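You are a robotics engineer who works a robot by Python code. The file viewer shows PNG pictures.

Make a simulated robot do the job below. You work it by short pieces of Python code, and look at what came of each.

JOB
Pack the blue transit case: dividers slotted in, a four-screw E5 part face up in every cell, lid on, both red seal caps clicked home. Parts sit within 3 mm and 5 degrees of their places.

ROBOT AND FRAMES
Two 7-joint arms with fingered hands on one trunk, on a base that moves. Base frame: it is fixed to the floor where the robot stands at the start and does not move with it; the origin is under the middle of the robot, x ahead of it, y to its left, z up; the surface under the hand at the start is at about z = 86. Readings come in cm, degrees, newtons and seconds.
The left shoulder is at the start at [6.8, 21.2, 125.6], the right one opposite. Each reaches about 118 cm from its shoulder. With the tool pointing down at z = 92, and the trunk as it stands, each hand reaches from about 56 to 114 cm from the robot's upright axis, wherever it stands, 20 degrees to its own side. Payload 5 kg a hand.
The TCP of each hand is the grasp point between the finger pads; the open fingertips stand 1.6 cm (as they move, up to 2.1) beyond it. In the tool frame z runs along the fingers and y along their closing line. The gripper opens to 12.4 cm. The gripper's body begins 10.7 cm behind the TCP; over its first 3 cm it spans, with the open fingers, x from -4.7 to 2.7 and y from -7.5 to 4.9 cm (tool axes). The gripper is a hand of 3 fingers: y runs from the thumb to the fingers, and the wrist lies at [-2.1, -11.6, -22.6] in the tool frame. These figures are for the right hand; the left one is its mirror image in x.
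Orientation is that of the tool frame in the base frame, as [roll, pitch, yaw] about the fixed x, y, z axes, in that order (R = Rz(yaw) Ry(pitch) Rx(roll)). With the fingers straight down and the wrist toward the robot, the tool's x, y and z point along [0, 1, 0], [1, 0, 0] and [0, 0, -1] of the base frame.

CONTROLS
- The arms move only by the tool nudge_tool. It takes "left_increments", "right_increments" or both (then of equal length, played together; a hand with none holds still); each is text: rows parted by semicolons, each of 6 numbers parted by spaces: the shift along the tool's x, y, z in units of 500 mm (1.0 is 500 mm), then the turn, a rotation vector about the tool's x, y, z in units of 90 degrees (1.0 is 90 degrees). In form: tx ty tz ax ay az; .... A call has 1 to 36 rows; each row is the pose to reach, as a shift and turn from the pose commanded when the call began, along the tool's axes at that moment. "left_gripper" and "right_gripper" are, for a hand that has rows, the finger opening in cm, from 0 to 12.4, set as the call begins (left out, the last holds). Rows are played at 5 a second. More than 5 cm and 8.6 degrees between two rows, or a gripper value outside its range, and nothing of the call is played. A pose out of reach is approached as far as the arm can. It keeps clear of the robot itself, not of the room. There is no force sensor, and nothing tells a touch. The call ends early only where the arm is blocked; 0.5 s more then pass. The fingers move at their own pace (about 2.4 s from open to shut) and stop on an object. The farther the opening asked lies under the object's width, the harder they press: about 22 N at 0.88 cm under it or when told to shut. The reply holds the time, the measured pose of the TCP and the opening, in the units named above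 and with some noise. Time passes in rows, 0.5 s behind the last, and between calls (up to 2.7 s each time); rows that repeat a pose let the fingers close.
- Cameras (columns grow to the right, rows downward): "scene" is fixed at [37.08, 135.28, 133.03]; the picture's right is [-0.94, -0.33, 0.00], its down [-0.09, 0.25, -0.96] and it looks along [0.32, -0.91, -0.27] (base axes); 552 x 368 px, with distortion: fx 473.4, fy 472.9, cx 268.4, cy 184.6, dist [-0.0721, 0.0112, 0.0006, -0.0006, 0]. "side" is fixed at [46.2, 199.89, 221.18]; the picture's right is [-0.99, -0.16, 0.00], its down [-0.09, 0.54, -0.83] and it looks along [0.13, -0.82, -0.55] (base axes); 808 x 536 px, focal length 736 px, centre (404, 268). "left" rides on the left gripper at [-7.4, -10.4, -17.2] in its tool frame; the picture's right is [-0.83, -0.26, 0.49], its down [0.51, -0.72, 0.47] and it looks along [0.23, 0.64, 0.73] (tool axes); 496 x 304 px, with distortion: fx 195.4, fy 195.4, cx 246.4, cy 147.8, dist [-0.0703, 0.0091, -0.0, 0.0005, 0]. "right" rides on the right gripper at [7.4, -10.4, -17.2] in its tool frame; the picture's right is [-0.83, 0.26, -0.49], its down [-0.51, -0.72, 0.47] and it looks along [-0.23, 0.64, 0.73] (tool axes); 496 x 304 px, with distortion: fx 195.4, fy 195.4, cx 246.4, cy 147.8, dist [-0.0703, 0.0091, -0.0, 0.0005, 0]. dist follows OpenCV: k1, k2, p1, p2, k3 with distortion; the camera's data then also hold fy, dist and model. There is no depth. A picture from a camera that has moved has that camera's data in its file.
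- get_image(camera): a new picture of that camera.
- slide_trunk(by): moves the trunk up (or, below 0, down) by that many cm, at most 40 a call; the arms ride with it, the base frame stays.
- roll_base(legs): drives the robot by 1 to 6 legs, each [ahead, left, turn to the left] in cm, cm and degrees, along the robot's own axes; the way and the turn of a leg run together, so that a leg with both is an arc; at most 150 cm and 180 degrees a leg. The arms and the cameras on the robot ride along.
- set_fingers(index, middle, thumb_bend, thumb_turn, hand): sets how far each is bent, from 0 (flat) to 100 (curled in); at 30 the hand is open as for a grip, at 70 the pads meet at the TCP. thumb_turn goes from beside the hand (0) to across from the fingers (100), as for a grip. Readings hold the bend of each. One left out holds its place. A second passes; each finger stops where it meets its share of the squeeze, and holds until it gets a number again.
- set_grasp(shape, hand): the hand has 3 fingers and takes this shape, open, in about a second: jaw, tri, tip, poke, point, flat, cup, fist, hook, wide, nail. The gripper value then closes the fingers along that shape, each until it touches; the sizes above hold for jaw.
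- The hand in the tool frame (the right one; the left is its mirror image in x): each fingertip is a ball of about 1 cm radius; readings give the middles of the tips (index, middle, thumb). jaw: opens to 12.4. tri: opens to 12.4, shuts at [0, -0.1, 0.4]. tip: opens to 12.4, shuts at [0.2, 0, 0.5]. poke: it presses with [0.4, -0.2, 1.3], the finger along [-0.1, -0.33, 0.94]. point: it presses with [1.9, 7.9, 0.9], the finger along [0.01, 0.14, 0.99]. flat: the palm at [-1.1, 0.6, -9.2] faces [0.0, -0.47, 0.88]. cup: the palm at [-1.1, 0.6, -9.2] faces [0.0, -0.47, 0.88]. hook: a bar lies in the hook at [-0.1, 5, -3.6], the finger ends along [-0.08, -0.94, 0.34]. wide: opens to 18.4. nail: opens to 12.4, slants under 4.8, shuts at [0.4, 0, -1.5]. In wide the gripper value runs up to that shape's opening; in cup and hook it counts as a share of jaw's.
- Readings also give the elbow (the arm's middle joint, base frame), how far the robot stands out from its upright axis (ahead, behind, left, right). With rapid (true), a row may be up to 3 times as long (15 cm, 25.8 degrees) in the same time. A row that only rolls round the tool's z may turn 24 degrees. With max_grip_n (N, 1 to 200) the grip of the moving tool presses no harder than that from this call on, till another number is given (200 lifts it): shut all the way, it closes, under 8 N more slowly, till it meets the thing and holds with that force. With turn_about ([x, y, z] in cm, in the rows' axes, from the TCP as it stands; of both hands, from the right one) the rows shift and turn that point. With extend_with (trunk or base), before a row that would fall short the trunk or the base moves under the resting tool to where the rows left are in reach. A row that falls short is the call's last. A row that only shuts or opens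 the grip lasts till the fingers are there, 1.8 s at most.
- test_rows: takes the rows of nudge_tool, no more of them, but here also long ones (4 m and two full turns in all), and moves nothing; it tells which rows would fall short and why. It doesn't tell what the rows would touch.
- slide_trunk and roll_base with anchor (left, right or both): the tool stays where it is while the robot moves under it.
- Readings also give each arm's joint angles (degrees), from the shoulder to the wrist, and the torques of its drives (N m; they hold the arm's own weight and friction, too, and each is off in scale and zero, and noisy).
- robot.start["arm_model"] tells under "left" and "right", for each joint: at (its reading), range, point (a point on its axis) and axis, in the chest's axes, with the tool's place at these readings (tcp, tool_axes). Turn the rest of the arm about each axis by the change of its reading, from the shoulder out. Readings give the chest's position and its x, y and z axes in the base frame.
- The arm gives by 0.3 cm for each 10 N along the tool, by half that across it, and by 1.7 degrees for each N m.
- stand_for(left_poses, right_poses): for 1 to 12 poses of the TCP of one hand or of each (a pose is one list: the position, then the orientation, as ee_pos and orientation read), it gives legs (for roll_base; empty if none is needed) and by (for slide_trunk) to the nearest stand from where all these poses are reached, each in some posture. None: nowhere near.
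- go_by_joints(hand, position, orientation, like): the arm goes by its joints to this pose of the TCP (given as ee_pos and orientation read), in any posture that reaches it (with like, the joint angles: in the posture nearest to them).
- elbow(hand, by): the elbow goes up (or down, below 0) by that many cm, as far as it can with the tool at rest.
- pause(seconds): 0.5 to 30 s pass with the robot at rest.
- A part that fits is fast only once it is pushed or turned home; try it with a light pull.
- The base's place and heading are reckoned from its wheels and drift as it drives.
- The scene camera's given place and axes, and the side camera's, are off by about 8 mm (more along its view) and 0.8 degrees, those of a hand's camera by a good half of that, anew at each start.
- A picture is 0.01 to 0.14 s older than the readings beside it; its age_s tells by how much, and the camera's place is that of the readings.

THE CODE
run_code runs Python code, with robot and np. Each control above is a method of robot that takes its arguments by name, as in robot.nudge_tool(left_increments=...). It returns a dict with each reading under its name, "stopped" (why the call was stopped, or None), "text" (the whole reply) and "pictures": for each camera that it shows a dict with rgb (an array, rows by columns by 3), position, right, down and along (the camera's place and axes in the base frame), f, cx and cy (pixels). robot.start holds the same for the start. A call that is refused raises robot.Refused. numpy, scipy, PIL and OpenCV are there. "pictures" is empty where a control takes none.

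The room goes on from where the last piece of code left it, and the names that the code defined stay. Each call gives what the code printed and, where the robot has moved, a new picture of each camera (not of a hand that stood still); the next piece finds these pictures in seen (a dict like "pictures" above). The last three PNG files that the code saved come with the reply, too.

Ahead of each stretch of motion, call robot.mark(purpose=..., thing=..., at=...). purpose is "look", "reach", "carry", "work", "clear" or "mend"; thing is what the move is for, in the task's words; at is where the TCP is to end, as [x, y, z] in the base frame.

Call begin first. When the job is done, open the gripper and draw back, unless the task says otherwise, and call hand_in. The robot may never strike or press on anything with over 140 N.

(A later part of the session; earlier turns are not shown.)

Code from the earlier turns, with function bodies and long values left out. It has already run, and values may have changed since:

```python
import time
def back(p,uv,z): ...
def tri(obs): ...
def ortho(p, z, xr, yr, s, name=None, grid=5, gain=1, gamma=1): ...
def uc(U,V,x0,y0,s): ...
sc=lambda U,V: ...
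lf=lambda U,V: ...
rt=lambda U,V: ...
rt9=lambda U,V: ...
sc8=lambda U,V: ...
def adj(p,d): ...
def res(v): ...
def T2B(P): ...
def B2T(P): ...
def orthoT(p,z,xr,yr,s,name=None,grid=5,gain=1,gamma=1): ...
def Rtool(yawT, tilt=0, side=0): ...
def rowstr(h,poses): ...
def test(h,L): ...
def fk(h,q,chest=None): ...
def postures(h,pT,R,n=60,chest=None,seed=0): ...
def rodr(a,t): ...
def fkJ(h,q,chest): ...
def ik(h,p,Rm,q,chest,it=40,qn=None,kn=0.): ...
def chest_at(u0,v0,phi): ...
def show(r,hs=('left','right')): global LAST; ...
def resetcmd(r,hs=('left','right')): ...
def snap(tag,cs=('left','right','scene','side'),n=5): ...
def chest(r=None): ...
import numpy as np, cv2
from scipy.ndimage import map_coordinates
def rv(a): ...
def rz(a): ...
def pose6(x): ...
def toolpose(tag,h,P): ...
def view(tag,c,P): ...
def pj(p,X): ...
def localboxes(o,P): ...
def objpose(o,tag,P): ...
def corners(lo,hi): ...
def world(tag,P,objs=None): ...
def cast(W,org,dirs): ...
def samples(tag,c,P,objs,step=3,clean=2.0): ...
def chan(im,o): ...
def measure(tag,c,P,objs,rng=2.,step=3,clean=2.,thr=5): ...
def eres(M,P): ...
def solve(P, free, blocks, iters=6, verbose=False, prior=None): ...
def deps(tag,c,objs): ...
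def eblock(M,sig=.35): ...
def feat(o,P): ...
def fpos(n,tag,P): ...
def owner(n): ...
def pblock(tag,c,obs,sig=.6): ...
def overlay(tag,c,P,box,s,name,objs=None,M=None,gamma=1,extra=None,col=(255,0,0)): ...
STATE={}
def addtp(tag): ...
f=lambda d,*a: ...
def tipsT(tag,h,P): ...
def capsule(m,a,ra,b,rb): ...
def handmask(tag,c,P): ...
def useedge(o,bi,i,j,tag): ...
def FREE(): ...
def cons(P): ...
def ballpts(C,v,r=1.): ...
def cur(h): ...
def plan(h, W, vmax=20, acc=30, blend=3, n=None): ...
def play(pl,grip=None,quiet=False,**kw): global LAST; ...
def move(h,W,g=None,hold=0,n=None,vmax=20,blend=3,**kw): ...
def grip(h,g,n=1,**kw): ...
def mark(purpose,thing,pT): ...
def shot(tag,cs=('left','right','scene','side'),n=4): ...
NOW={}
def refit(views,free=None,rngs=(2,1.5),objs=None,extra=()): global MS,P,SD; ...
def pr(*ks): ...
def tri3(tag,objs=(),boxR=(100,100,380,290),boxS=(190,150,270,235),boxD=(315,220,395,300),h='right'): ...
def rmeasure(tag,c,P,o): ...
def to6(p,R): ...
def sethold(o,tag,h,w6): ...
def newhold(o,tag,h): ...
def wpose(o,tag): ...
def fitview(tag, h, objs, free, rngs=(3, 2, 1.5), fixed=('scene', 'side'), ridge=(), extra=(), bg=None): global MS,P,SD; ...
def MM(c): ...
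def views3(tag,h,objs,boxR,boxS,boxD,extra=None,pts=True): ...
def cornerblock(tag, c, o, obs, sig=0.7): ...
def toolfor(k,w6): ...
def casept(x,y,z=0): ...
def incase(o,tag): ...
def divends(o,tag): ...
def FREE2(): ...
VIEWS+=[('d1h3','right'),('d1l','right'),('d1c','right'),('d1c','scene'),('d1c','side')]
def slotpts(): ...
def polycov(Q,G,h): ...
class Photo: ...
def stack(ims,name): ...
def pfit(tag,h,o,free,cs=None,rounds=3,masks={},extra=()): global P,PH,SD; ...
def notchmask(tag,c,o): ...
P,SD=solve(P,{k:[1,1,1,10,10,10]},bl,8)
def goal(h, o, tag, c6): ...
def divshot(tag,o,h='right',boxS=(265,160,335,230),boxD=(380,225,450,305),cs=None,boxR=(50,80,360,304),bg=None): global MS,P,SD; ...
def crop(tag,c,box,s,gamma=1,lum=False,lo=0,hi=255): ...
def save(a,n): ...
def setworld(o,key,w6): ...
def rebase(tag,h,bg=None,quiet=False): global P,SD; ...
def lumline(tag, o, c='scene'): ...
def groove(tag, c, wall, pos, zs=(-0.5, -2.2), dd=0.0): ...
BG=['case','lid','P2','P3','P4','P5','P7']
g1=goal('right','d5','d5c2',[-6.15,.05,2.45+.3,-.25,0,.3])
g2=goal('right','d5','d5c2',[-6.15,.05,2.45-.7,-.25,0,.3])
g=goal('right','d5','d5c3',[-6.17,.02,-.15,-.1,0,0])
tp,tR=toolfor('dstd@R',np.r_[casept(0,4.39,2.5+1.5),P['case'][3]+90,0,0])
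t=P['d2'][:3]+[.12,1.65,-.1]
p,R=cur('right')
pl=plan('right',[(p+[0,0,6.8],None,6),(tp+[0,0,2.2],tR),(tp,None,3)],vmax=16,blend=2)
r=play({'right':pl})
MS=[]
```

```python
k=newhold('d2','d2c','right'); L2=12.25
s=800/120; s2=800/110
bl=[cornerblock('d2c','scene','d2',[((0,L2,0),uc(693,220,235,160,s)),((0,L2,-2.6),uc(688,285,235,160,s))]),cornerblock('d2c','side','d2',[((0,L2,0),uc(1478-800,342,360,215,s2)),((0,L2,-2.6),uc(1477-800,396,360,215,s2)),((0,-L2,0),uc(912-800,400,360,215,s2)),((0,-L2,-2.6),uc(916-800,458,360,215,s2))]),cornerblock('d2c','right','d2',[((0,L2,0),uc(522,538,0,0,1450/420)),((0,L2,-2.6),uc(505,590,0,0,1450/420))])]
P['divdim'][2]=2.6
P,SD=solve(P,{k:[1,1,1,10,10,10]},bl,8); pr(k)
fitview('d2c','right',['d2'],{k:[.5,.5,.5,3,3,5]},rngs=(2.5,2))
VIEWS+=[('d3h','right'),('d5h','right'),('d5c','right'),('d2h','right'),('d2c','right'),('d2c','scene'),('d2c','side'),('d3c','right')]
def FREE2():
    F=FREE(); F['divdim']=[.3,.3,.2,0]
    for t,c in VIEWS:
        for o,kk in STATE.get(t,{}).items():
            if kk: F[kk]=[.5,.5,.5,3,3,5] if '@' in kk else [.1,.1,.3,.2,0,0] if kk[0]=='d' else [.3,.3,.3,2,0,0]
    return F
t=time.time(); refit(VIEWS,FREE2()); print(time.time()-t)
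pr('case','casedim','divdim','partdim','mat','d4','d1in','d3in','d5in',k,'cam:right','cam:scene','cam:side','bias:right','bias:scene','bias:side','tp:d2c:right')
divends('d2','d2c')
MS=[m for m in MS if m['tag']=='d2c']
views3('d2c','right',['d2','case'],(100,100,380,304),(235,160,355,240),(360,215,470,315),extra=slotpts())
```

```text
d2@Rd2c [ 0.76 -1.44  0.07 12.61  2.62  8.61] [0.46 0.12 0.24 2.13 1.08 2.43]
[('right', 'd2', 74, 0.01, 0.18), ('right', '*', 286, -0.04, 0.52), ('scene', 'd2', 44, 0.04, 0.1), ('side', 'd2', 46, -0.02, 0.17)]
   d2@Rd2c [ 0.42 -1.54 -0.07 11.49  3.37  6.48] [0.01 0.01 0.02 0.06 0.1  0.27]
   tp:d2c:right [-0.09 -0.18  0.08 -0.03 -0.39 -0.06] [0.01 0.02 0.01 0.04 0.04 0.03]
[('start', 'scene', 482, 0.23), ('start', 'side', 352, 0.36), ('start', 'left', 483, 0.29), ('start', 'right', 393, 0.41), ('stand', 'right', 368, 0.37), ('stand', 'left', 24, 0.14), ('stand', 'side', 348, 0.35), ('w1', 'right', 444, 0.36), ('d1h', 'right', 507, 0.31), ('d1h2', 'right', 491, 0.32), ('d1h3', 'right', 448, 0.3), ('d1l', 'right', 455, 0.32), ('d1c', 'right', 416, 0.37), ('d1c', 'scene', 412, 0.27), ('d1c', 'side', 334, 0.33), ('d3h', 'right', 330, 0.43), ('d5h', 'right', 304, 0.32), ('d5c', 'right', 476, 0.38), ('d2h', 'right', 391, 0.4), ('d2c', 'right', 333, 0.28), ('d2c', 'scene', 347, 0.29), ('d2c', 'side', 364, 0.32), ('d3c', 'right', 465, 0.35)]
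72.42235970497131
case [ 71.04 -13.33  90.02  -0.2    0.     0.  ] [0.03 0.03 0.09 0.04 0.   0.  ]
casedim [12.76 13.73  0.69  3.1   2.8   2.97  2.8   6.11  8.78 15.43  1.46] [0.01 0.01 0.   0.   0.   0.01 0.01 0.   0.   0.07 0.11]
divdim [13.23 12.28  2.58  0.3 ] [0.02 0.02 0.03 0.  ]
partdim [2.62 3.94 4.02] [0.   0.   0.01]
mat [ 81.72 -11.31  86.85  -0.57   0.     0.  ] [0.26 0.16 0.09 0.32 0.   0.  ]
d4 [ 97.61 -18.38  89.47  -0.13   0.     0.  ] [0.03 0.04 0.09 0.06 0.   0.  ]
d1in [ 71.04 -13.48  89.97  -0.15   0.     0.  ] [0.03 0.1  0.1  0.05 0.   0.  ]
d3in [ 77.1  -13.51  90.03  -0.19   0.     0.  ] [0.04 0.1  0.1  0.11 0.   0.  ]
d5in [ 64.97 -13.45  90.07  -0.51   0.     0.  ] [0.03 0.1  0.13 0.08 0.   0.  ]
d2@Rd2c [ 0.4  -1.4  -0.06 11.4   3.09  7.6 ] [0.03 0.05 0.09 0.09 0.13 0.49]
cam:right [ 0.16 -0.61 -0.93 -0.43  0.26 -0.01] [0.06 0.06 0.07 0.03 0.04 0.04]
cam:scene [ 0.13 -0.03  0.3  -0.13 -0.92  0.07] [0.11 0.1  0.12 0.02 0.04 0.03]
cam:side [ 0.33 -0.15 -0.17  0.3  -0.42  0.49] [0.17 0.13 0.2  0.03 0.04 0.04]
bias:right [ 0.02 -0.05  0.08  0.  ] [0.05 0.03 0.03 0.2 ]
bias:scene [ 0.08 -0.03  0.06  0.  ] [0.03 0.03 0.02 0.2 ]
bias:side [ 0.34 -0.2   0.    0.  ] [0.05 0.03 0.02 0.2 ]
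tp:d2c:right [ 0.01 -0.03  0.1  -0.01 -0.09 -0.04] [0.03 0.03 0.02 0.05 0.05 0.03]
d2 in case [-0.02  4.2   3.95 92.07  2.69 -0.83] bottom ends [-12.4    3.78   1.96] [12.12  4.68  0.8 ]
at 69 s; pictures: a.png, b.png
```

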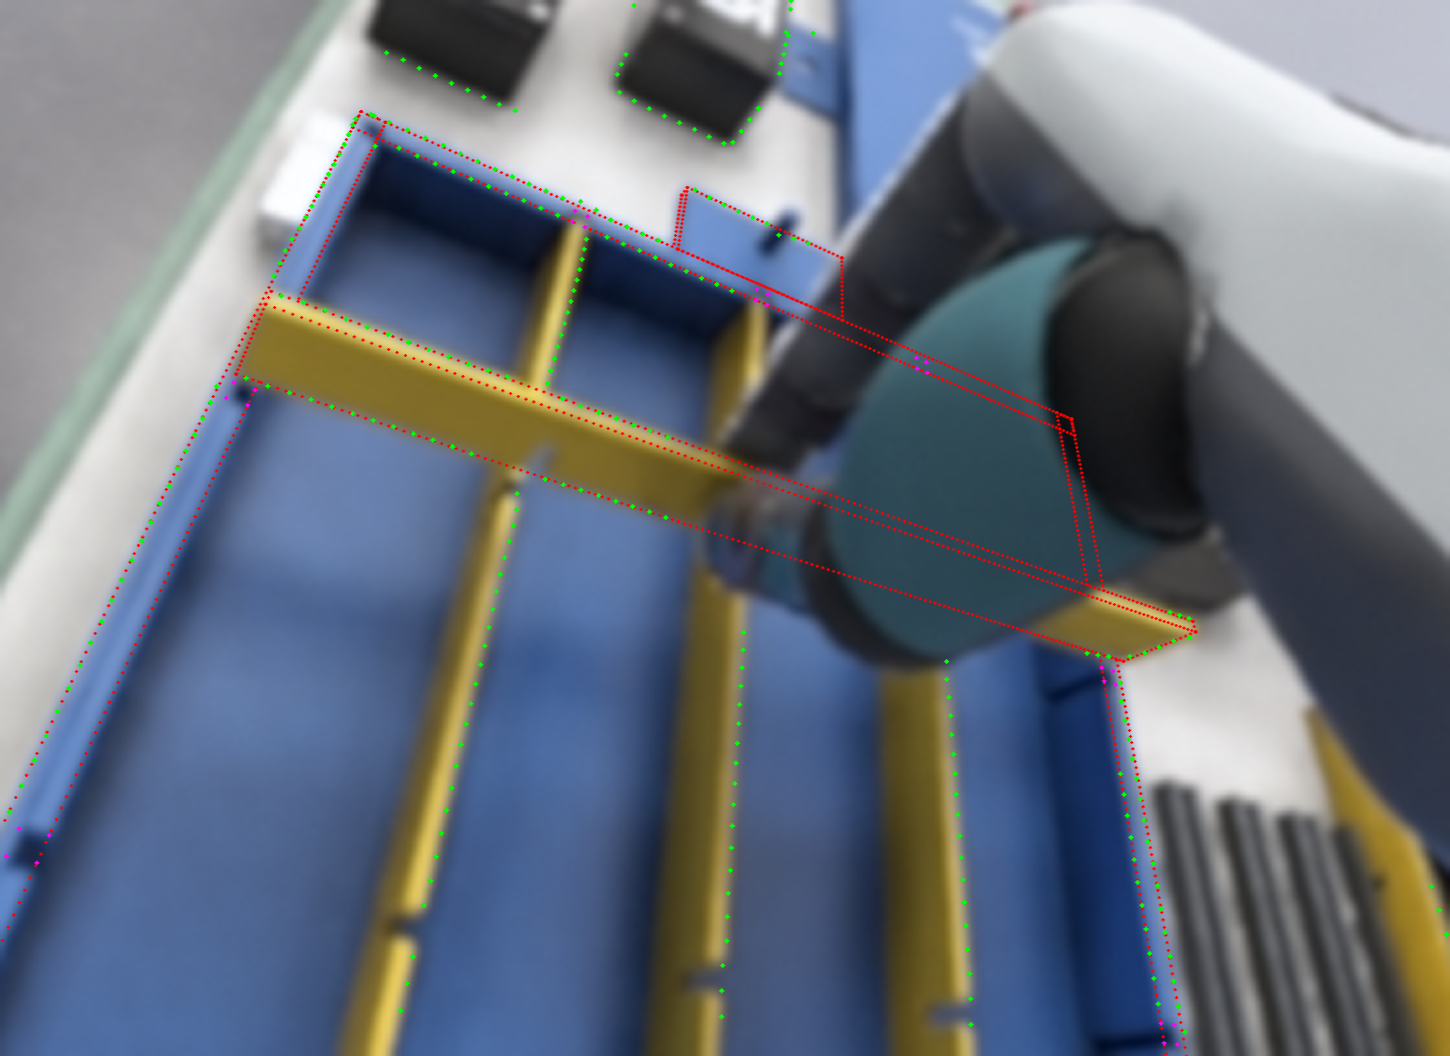

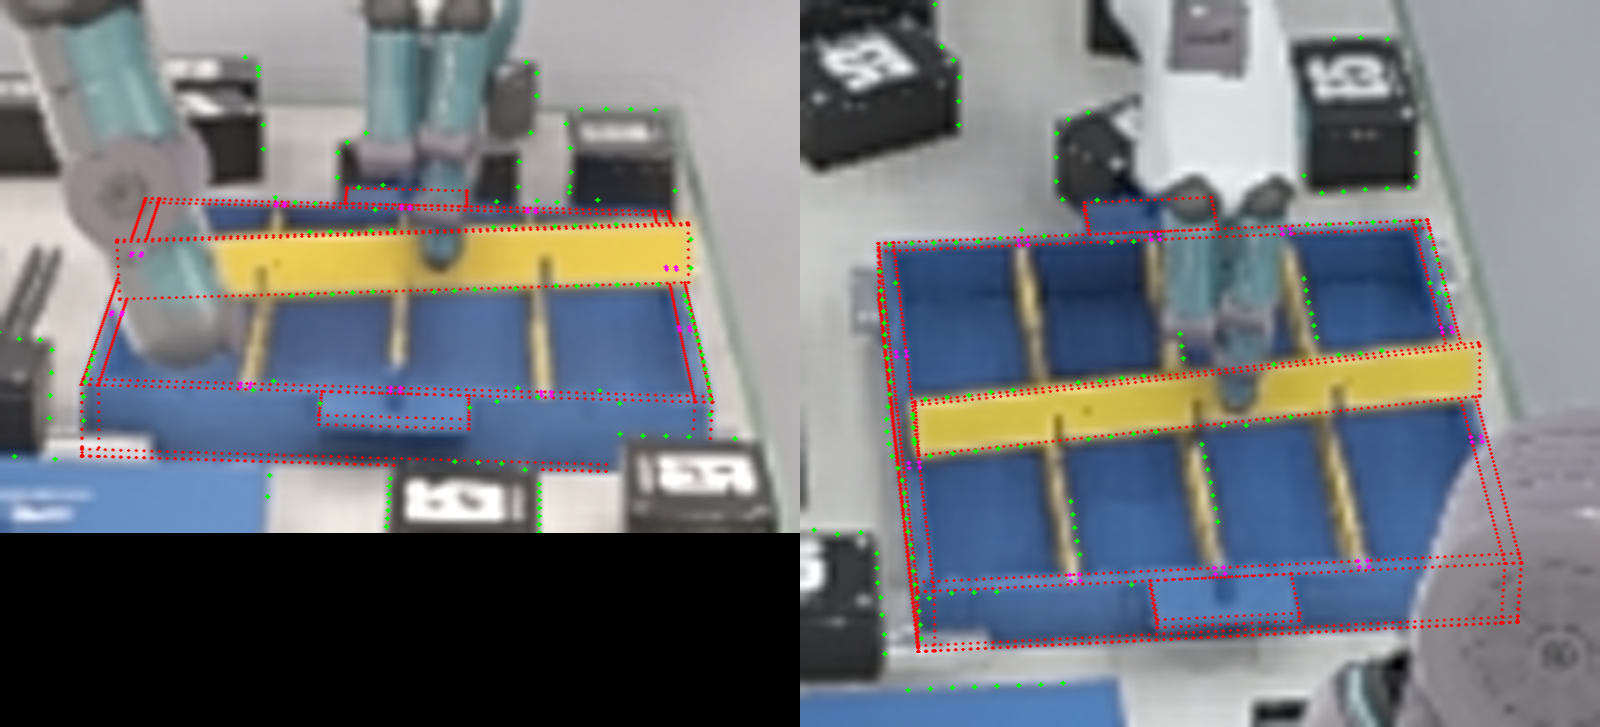

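```python
def notch(tag,c,x,y0,z=-.15):
    v=view(tag,c,P); Y=v['f32'][...,0]; s=np.arange(-1.2,1.21,.02); pc,Rc=pose6(P['case']); mk=handmask(tag,c,P)
    q=pj(v,np.c_[np.full_like(s,x),y0+s,np.full_like(s,z)]@Rc.T+pc)
    if q.min()<1 or (q.max(0)>np.array(Y.shape[::-1])-2).any() or mk[q[:,1].astype(int),q[:,0].astype(int)].any(): return None
    y=map_coordinates(Y,[q[:,1],q[:,0]],order=3); y=np.linspace(y[:15].mean(),y[-15:].mean(),len(y))-y; y2=np.maximum(y-.3*y.max(),0)
    return round(float(y0+(y2@s)/y2.sum()),2),round(float((y>y.max()/2).sum()*.02),2)
print([notch('d2c','right',x,y) for x in(-6.11,0,6.11) for y in(4.39,-4.39)])
print([notch('d5c','right',x,y) for x in(0,6.11) for y in(4.39,-4.39)],[notch('d3c','right',0,y) for y in(4.39,-4.39)])
print([groove('d2c','right','u-',y,(0,0),.2) for y in(4.39,-4.39)],[groove('d2c','right','u+',y) for y in(4.39,-4.39)])
def divshot2(tag,o,h='right',boxR=(100,100,380,304)):
    shot(tag); k=newhold(o,tag,h); rebase(tag,h,bg=['case','lid','P1','P2','P3','P4'])
    fitview(tag,h,[o],{k:[.3,.3,.3,2,3,2]},rngs=(3,2,1.5),bg=['case','lid','P1','P2','P3','P4'])
    divends(o,tag); views3(tag,h,[o],boxR,(235,160,355,240),(360,215,470,315),extra=slotpts(),pts=False)
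g=goal('right','d2','d2c',[0,4.36,2.58+.4,90,0,0])
r=move('right',[g],vmax=3)
divshot2('d2c2','d2')
```

```text
[(4.43, 0.34), (-4.42, 0.42), None, None, None, None]
[(4.52, 0.5), None, (4.48, 0.58), None] [(4.51, 0.38), (-4.24, 0.4)]
[(4.41, 0.36), (-4.46, 0.52)] [None, None]
t 69.8 stopped None chest [9.93, 20.84, 126.36]
right T [69.66 -9.16 92.72] ori [172.1, 1.3, -176.9] gap 0.06 dcmd [ 0.02 -0.09 -0.1 ] [-0.18  0.14  0.11]
   q [65.4, 70.0, -45.2, 113.3, 106.3, -59.6, -50.3] elbow [ 31. -47. 113.] tips [[0.43, 0.66, 0.52], [-1.23, -0.31, -7.18], [-0.01, -1.05, 0.35]] tq [24.1, 23.15, 19.16, 4.96, 0.82, 1.31, 0.06]
tp [ 0.    0.    0.06 -0.04  0.02 -0.05] rms 0.38 tool [69.63 -9.15 92.83] off cmd [-0.02 -0.09  0.01]
[('right', 'd2', 78, 0.02, 0.18), ('right', '*', 222, -0.04, 0.4), ('scene', 'd2', 44, 0.08, 0.12), ('side', 'd2', 42, -0.1, 0.17)]
   d2@Rd2c2 [ 0.35 -1.36 -0.01 11.46  3.45  7.22] [0.01 0.01 0.02 0.06 0.11 0.28]
   tp:d2c2:right [ 0.    0.    0.07 -0.05  0.03 -0.05] [0.01 0.02 0.02 0.04 0.07 0.02]
d2 in case [-0.02  4.24  2.89 90.19  0.64 -0.21] bottom ends [-12.33   4.21   0.45] [12.23  4.29  0.17]
at 70 s; pictures: scene, right, side, a.png, b.png
```

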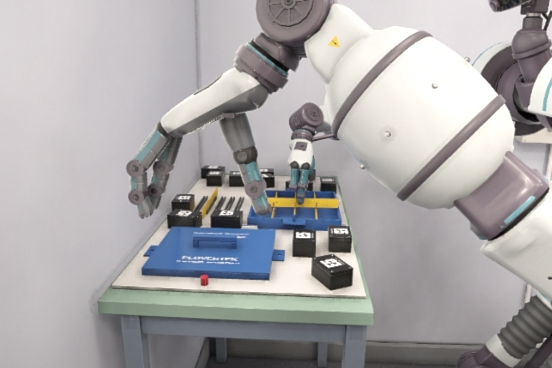

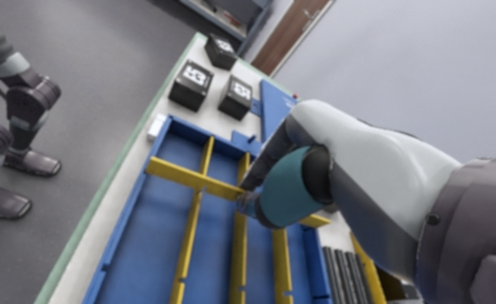

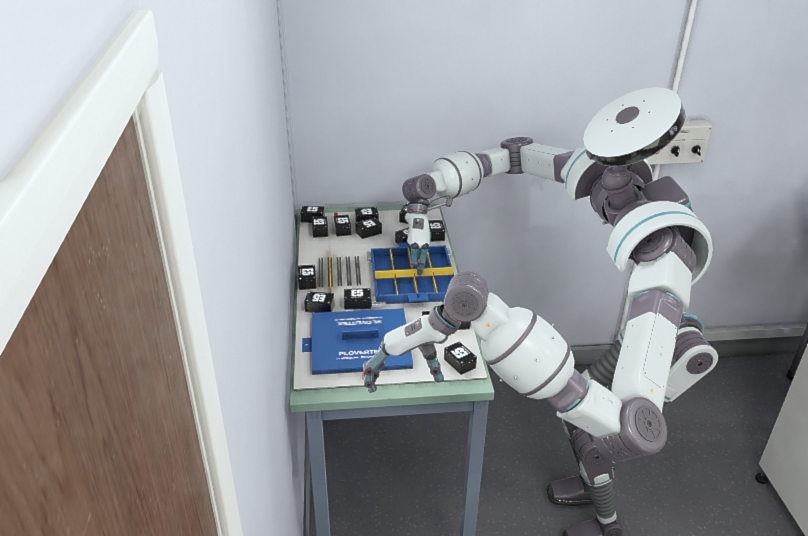

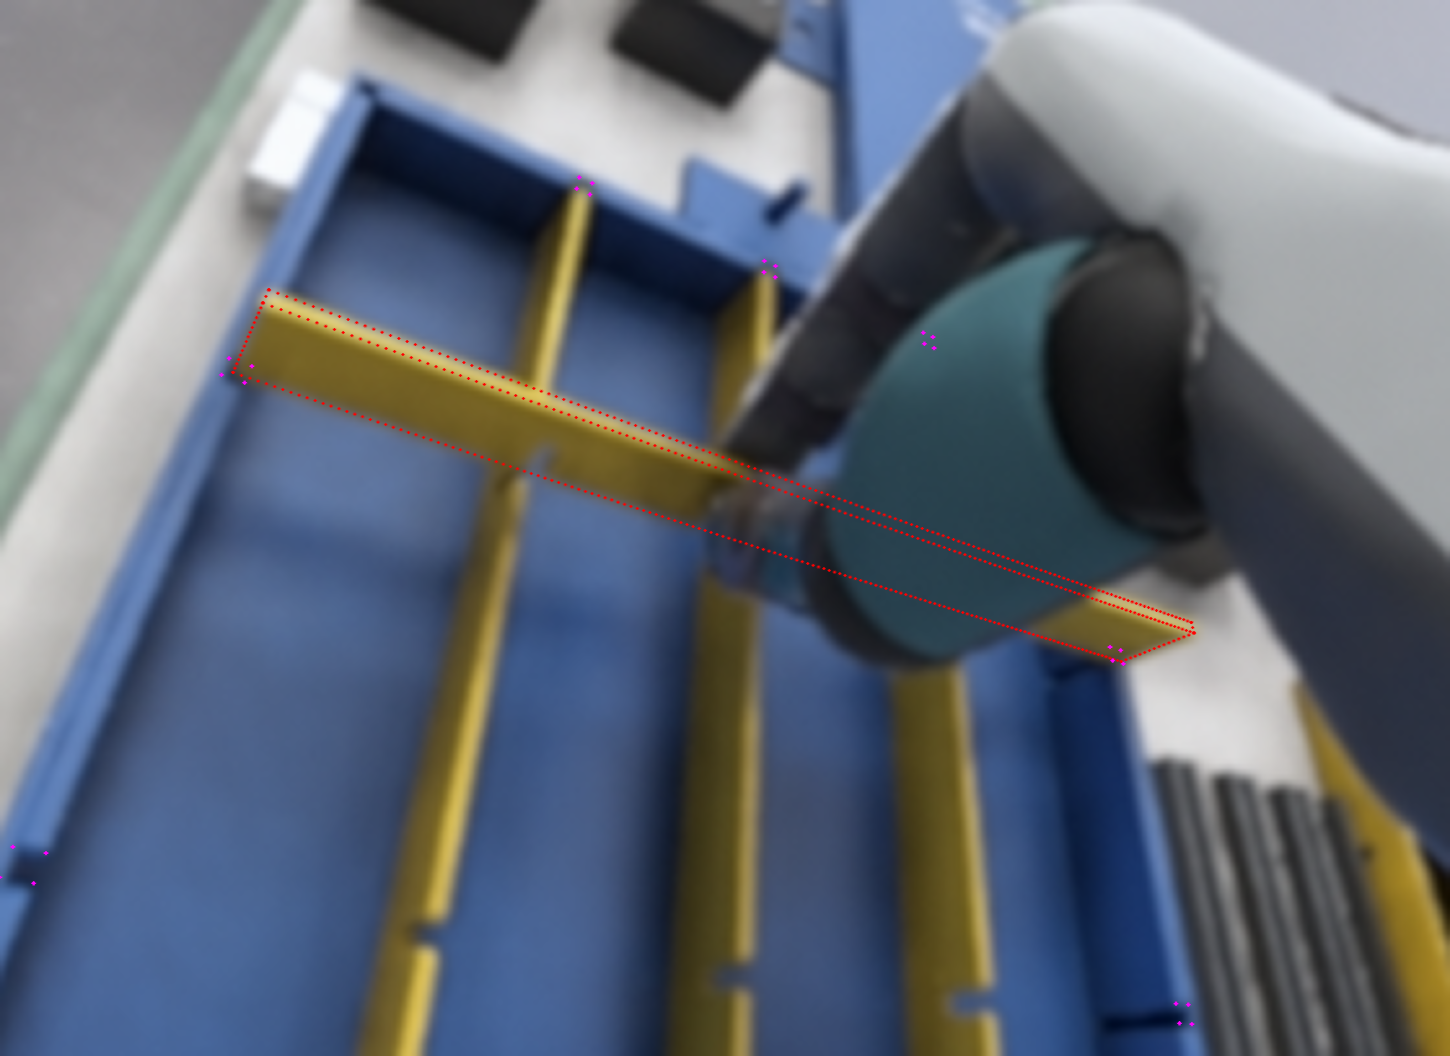

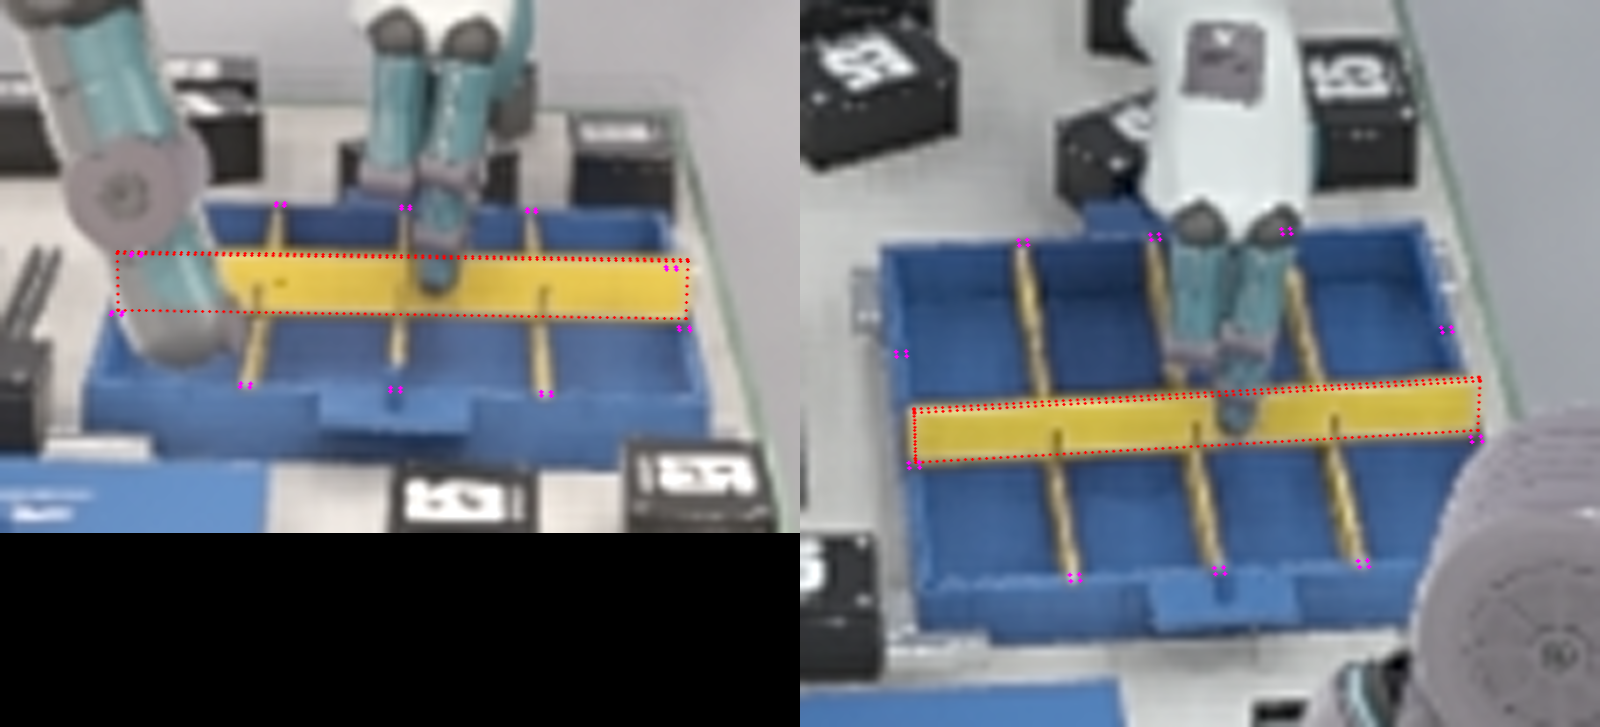

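```python
g1=goal('right','d2','d2c2',[.02,4.39,2.58+.25,90,0,0]); g2=goal('right','d2','d2c2',[.02,4.39,2.58-.7,90,0,0])
r=move('right',[g1,(g2[0],g2[1],1.5)],vmax=.8,blend=.05)
divshot2('d2c3','d2')
```

```text
t 71.3 stopped None chest [9.94, 20.85, 126.36]
right T [69.74 -9.15 91.91] ori [171.7, 2.1, -177.3] gap 0.06 dcmd [ 0.06 -0.24  0.11] [ 0.26 -0.08 -0.09]
   q [64.1, 70.2, -45.3, 113.6, 105.5, -57.6, -50.8] elbow [ 31. -48. 113.] tips [[0.43, 0.66, 0.52], [-1.23, -0.31, -7.18], [-0.01, -1.05, 0.35]] tq [22.75, 23.82, 19.05, 4.97, 0.83, 1.37, -0.03]
tp [-0.03  0.04  0.03 -0.11  0.03 -0.07] rms 0.35 tool [69.63 -9.07 91.85] off cmd [-0.06 -0.16  0.06]
[('right', 'd2', 66, 0.0, 0.2), ('right', '*', 233, -0.02, 0.4), ('scene', 'd2', 44, 0.01, 0.11), ('side', 'd2', 37, -0.14, 0.15)]
   d2@Rd2c3 [ 0.38 -1.31 -0.   11.76  0.97  6.87] [0.01 0.01 0.02 0.07 0.12 0.28]
   tp:d2c3:right [-0.03  0.02  0.04 -0.11  0.04 -0.07] [0.   0.02 0.02 0.04 0.07 0.02]
d2 in case [-0.07  4.34  1.94 89.87 -2.71 -0.64] bottom ends [-12.21   4.4   -1.21] [12.32  4.34 -0.05]
at 71 s; pictures: scene, right, side, a.png, b.png
```

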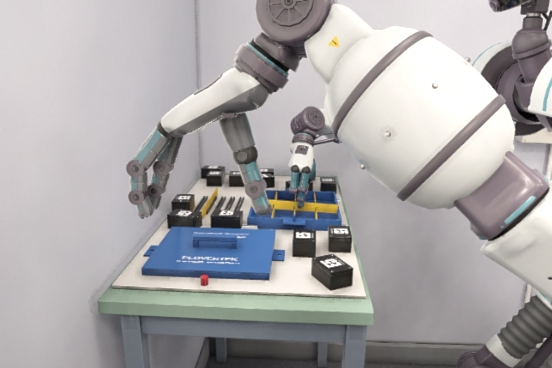

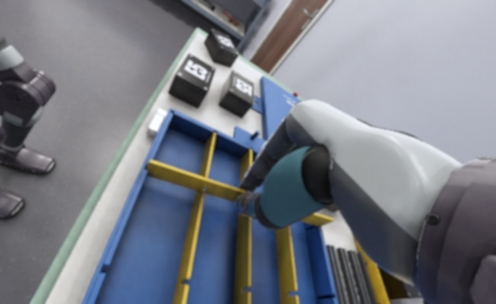

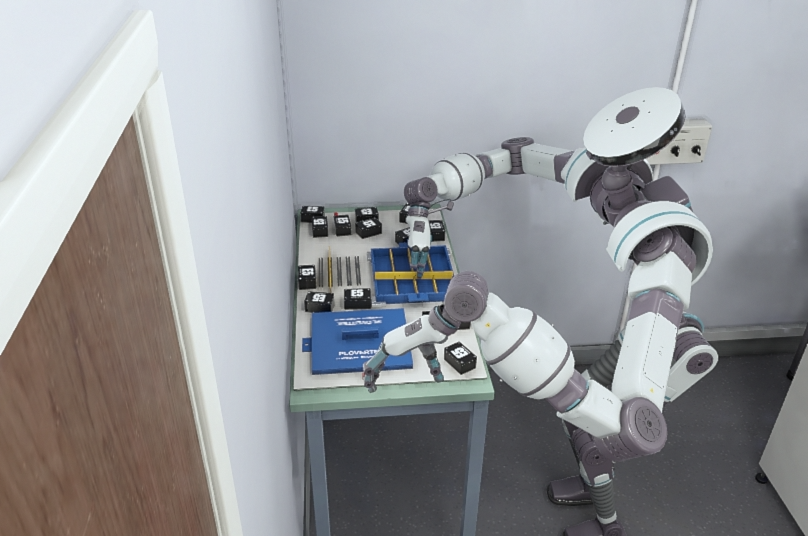

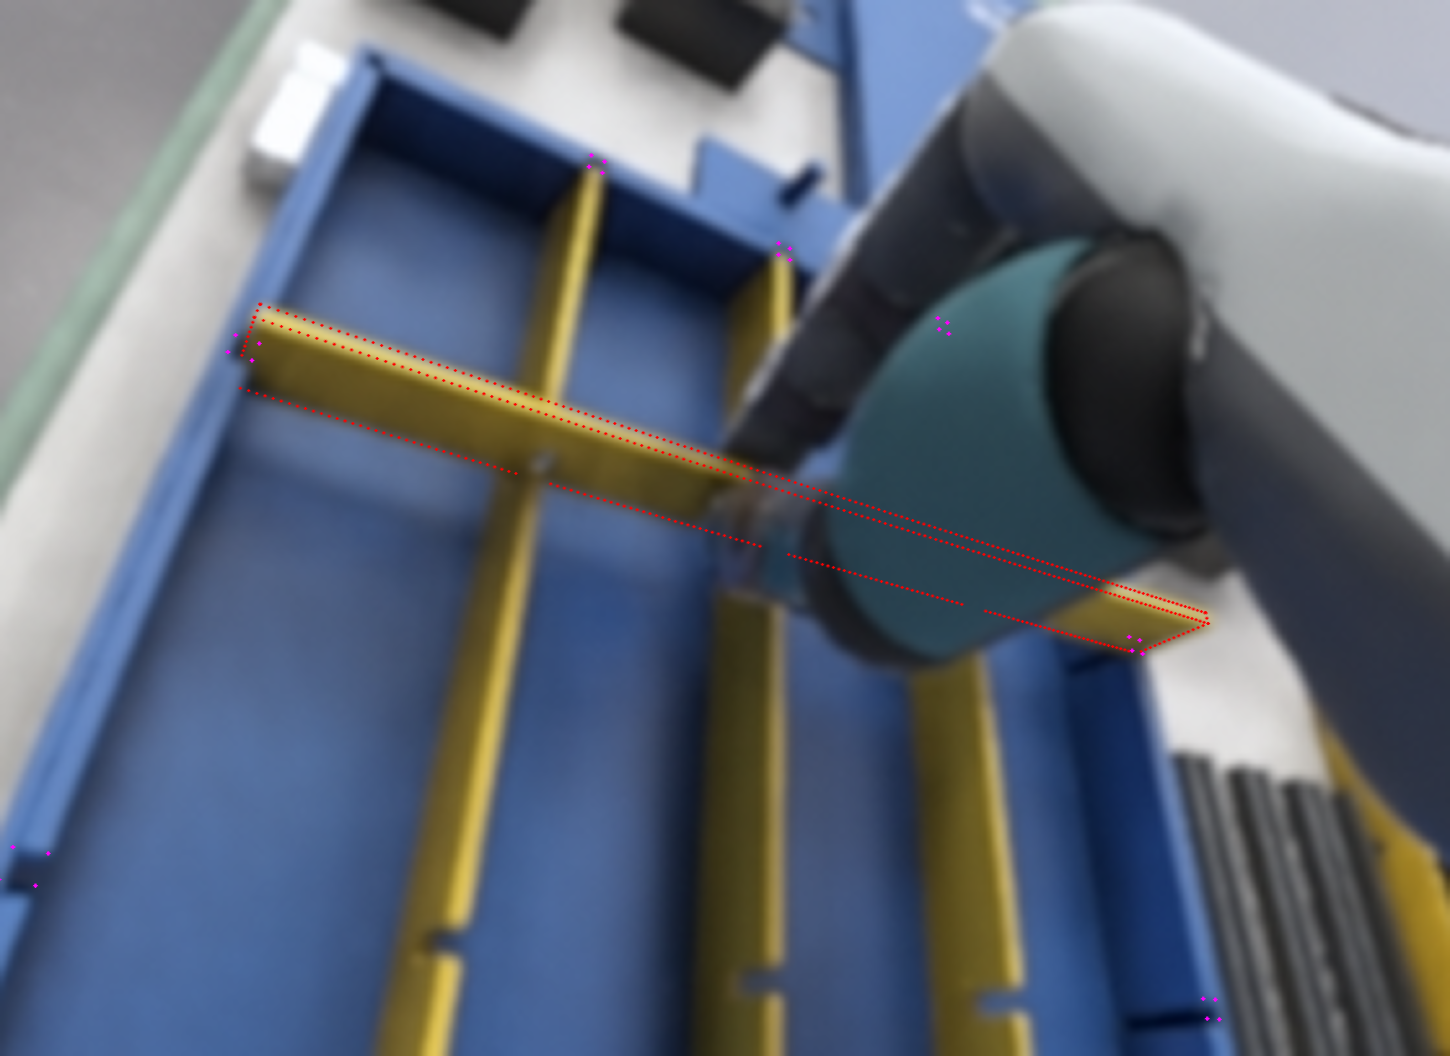

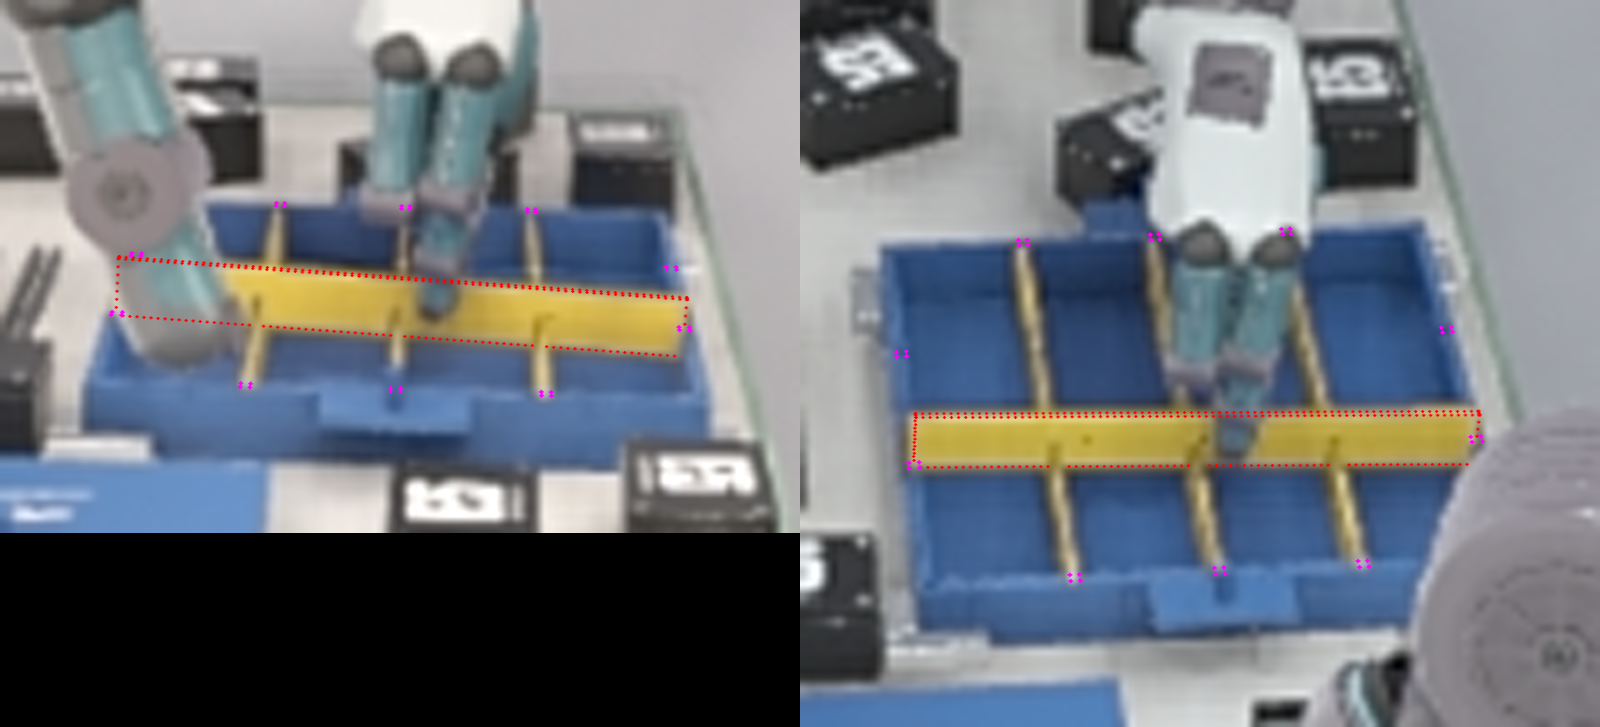

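```python
c=incase('d2','d2c3')
g1=goal('right','d2','d2c3',c+[-.08,.09,0,0.1,0,0]); g2=goal('right','d2','d2c3',c+[-.08,.09,-.35,0.1,1.2,0])
r=move('right',[g1,(g2[0],g2[1],1.5)],vmax=.5,blend=.05)
divshot2('d2c4','d2')
```

```text
t 72.3 stopped None chest [9.94, 20.83, 126.36]
right T [69.68 -8.9  91.56] ori [172.1, 1.0, -177.3] gap 0.06 dcmd [ 0.08 -0.08  0.09] [ 0.09 -0.12 -0.21]
   q [64.5, 69.5, -45.5, 113.1, 105.4, -58.6, -50.1] elbow [ 31. -47. 112.] tips [[0.43, 0.66, 0.52], [-1.23, -0.31, -7.18], [-0.01, -1.05, 0.35]] tq [23.56, 22.29, 18.8, 5.79, 1.05, 1.39, 0.14]
tp [-0.03  0.02  0.05 -0.06  0.04 -0.06] rms 0.34 tool [69.64 -8.92 91.61] off cmd [ 0.03 -0.09  0.13]
[('right', 'd2', 67, 0.0, 0.15), ('right', '*', 231, -0.02, 0.34), ('scene', 'd2', 44, -0.04, 0.1), ('side', 'd2', 37, -0.11, 0.16)]
   d2@Rd2c4 [ 0.39 -1.33 -0.06 11.61  3.14  9.83] [0.01 0.01 0.02 0.07 0.11 0.29]
   tp:d2c4:right [-0.03  0.01  0.05 -0.06  0.05 -0.05] [0.   0.02 0.02 0.04 0.07 0.02]
d2 in case [-0.03  4.51  1.61 89.79  0.62  2.39] bottom ends [-12.34   4.45  -0.83] [12.22  4.35 -1.1 ]
at 72 s; pictures: scene, side, a.png, b.png
```

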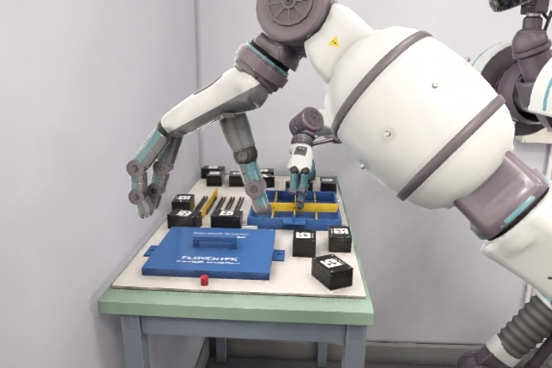

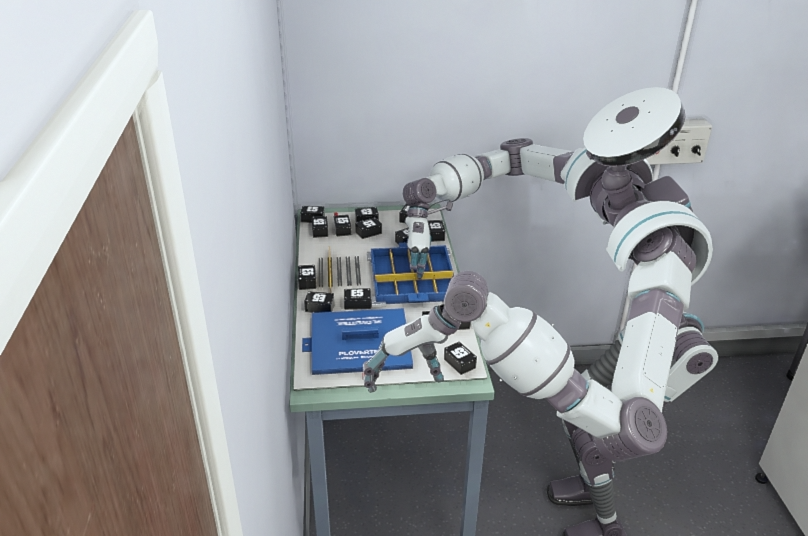

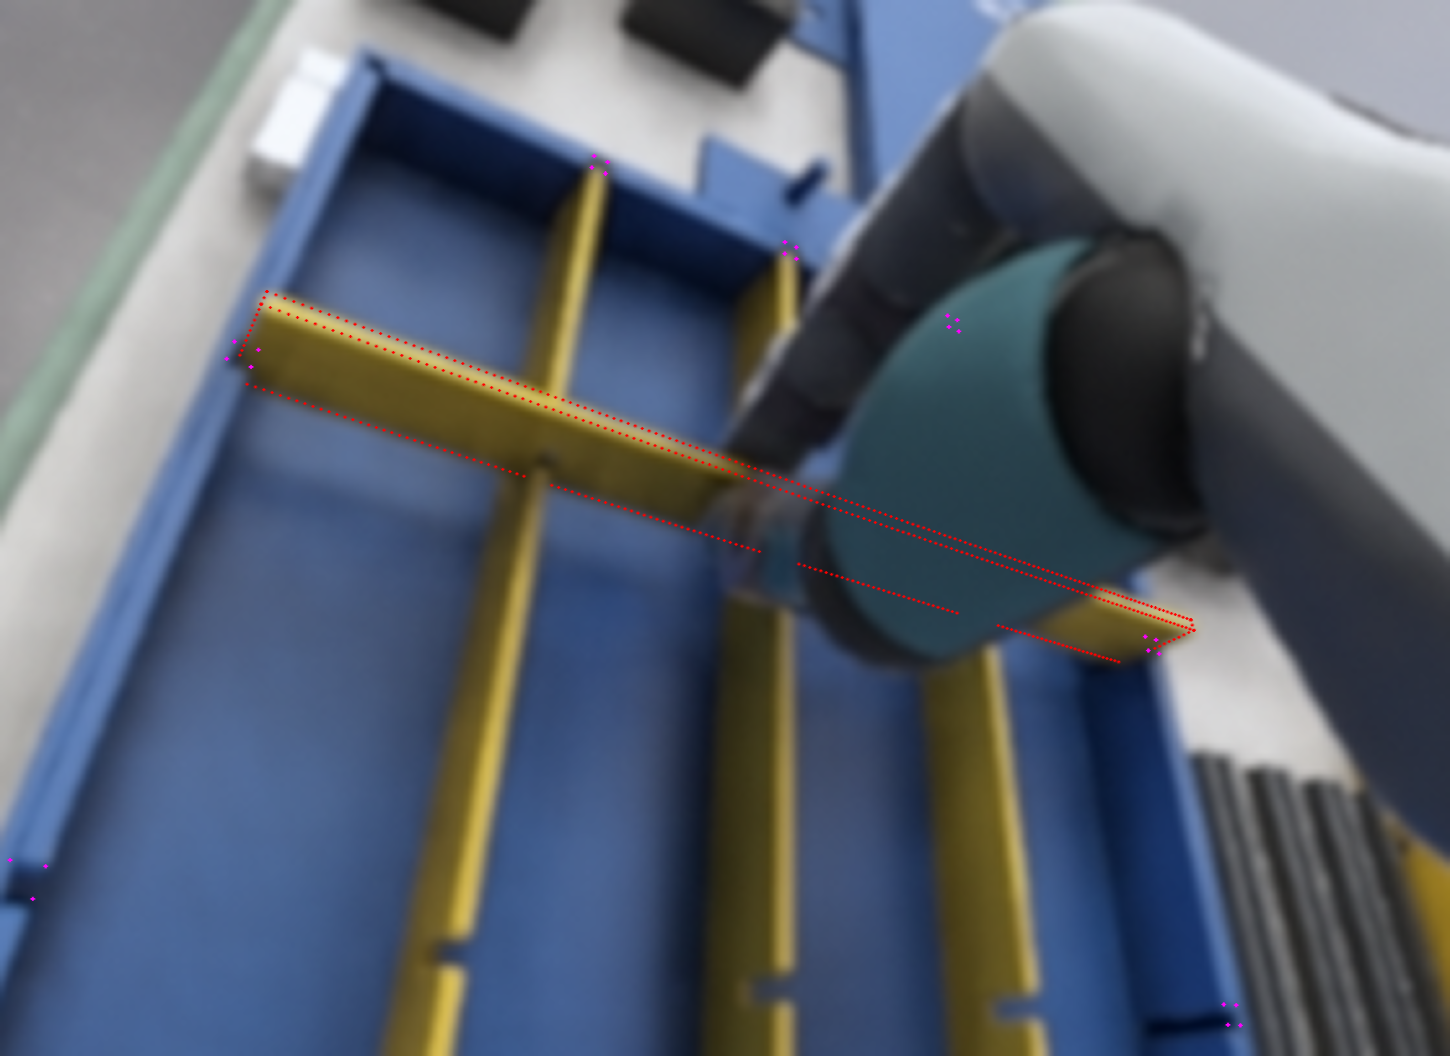

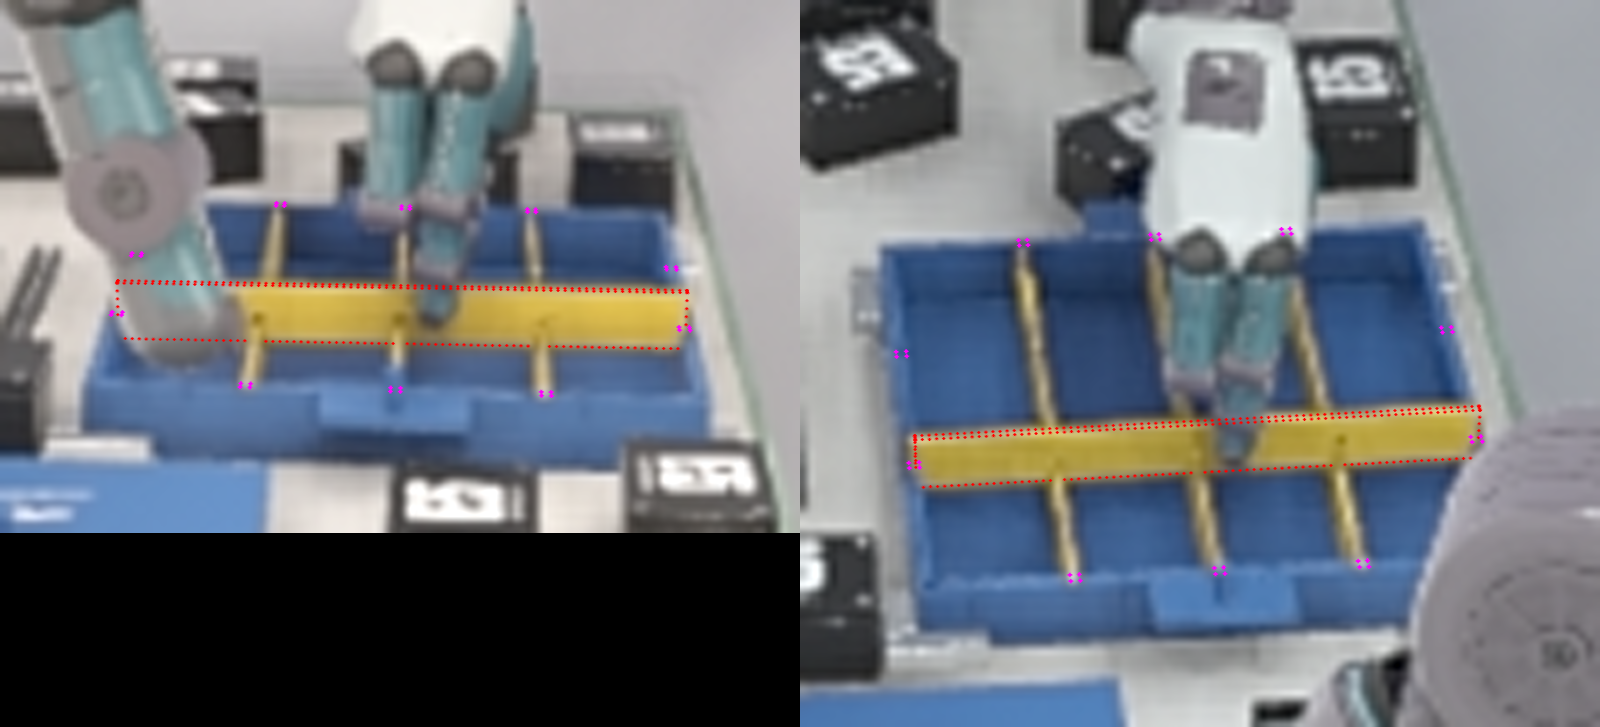

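```python
g=goal('right','d2','d2c4',[0,4.42,-.15,89.9,0.3,1.5])
r=move('right',[g],vmax=2)
shot('d2c5'); k=newhold('d2','d2c5','right'); rebase('d2c5','right',bg=['case','P1','P2','P3']); divends('d2','d2c5')
views3('d2c5','right',['d2'],(100,70,380,304),(235,160,355,240),(360,215,470,315),extra=slotpts(),pts=False)
```

```text
t 73.7 stopped None chest [9.93, 20.82, 126.36]
right T [69.4  -9.   89.74] ori [171.1, 1.2, -176.7] gap 0.04 dcmd [-0.24 -0.09  0.03] [ 0.14 -0.19  0.29]
   q [62.4, 69.3, -45.5, 112.1, 106.3, -57.1, -53.2] elbow [ 31. -47. 112.] tips [[0.38, 0.75, 0.47], [-1.23, -0.31, -7.18], [-0.02, -1.04, 0.31]] tq [22.98, 23.97, 17.96, 5.09, 0.93, 1.37, 0.07]
tp [ 0.03  0.03  0.03 -0.03  0.04 -0.08] rms 0.36 tool [69.53 -9.01 89.79] off cmd [-0.1  -0.1   0.08]
d2 in case [-0.14  4.43 -0.21 90.33  0.18  1.39] bottom ends [-12.42   4.3   -2.74] [12.14  4.44 -2.82]
at 74 s; pictures: scene, right, side, a.png, b.png
```

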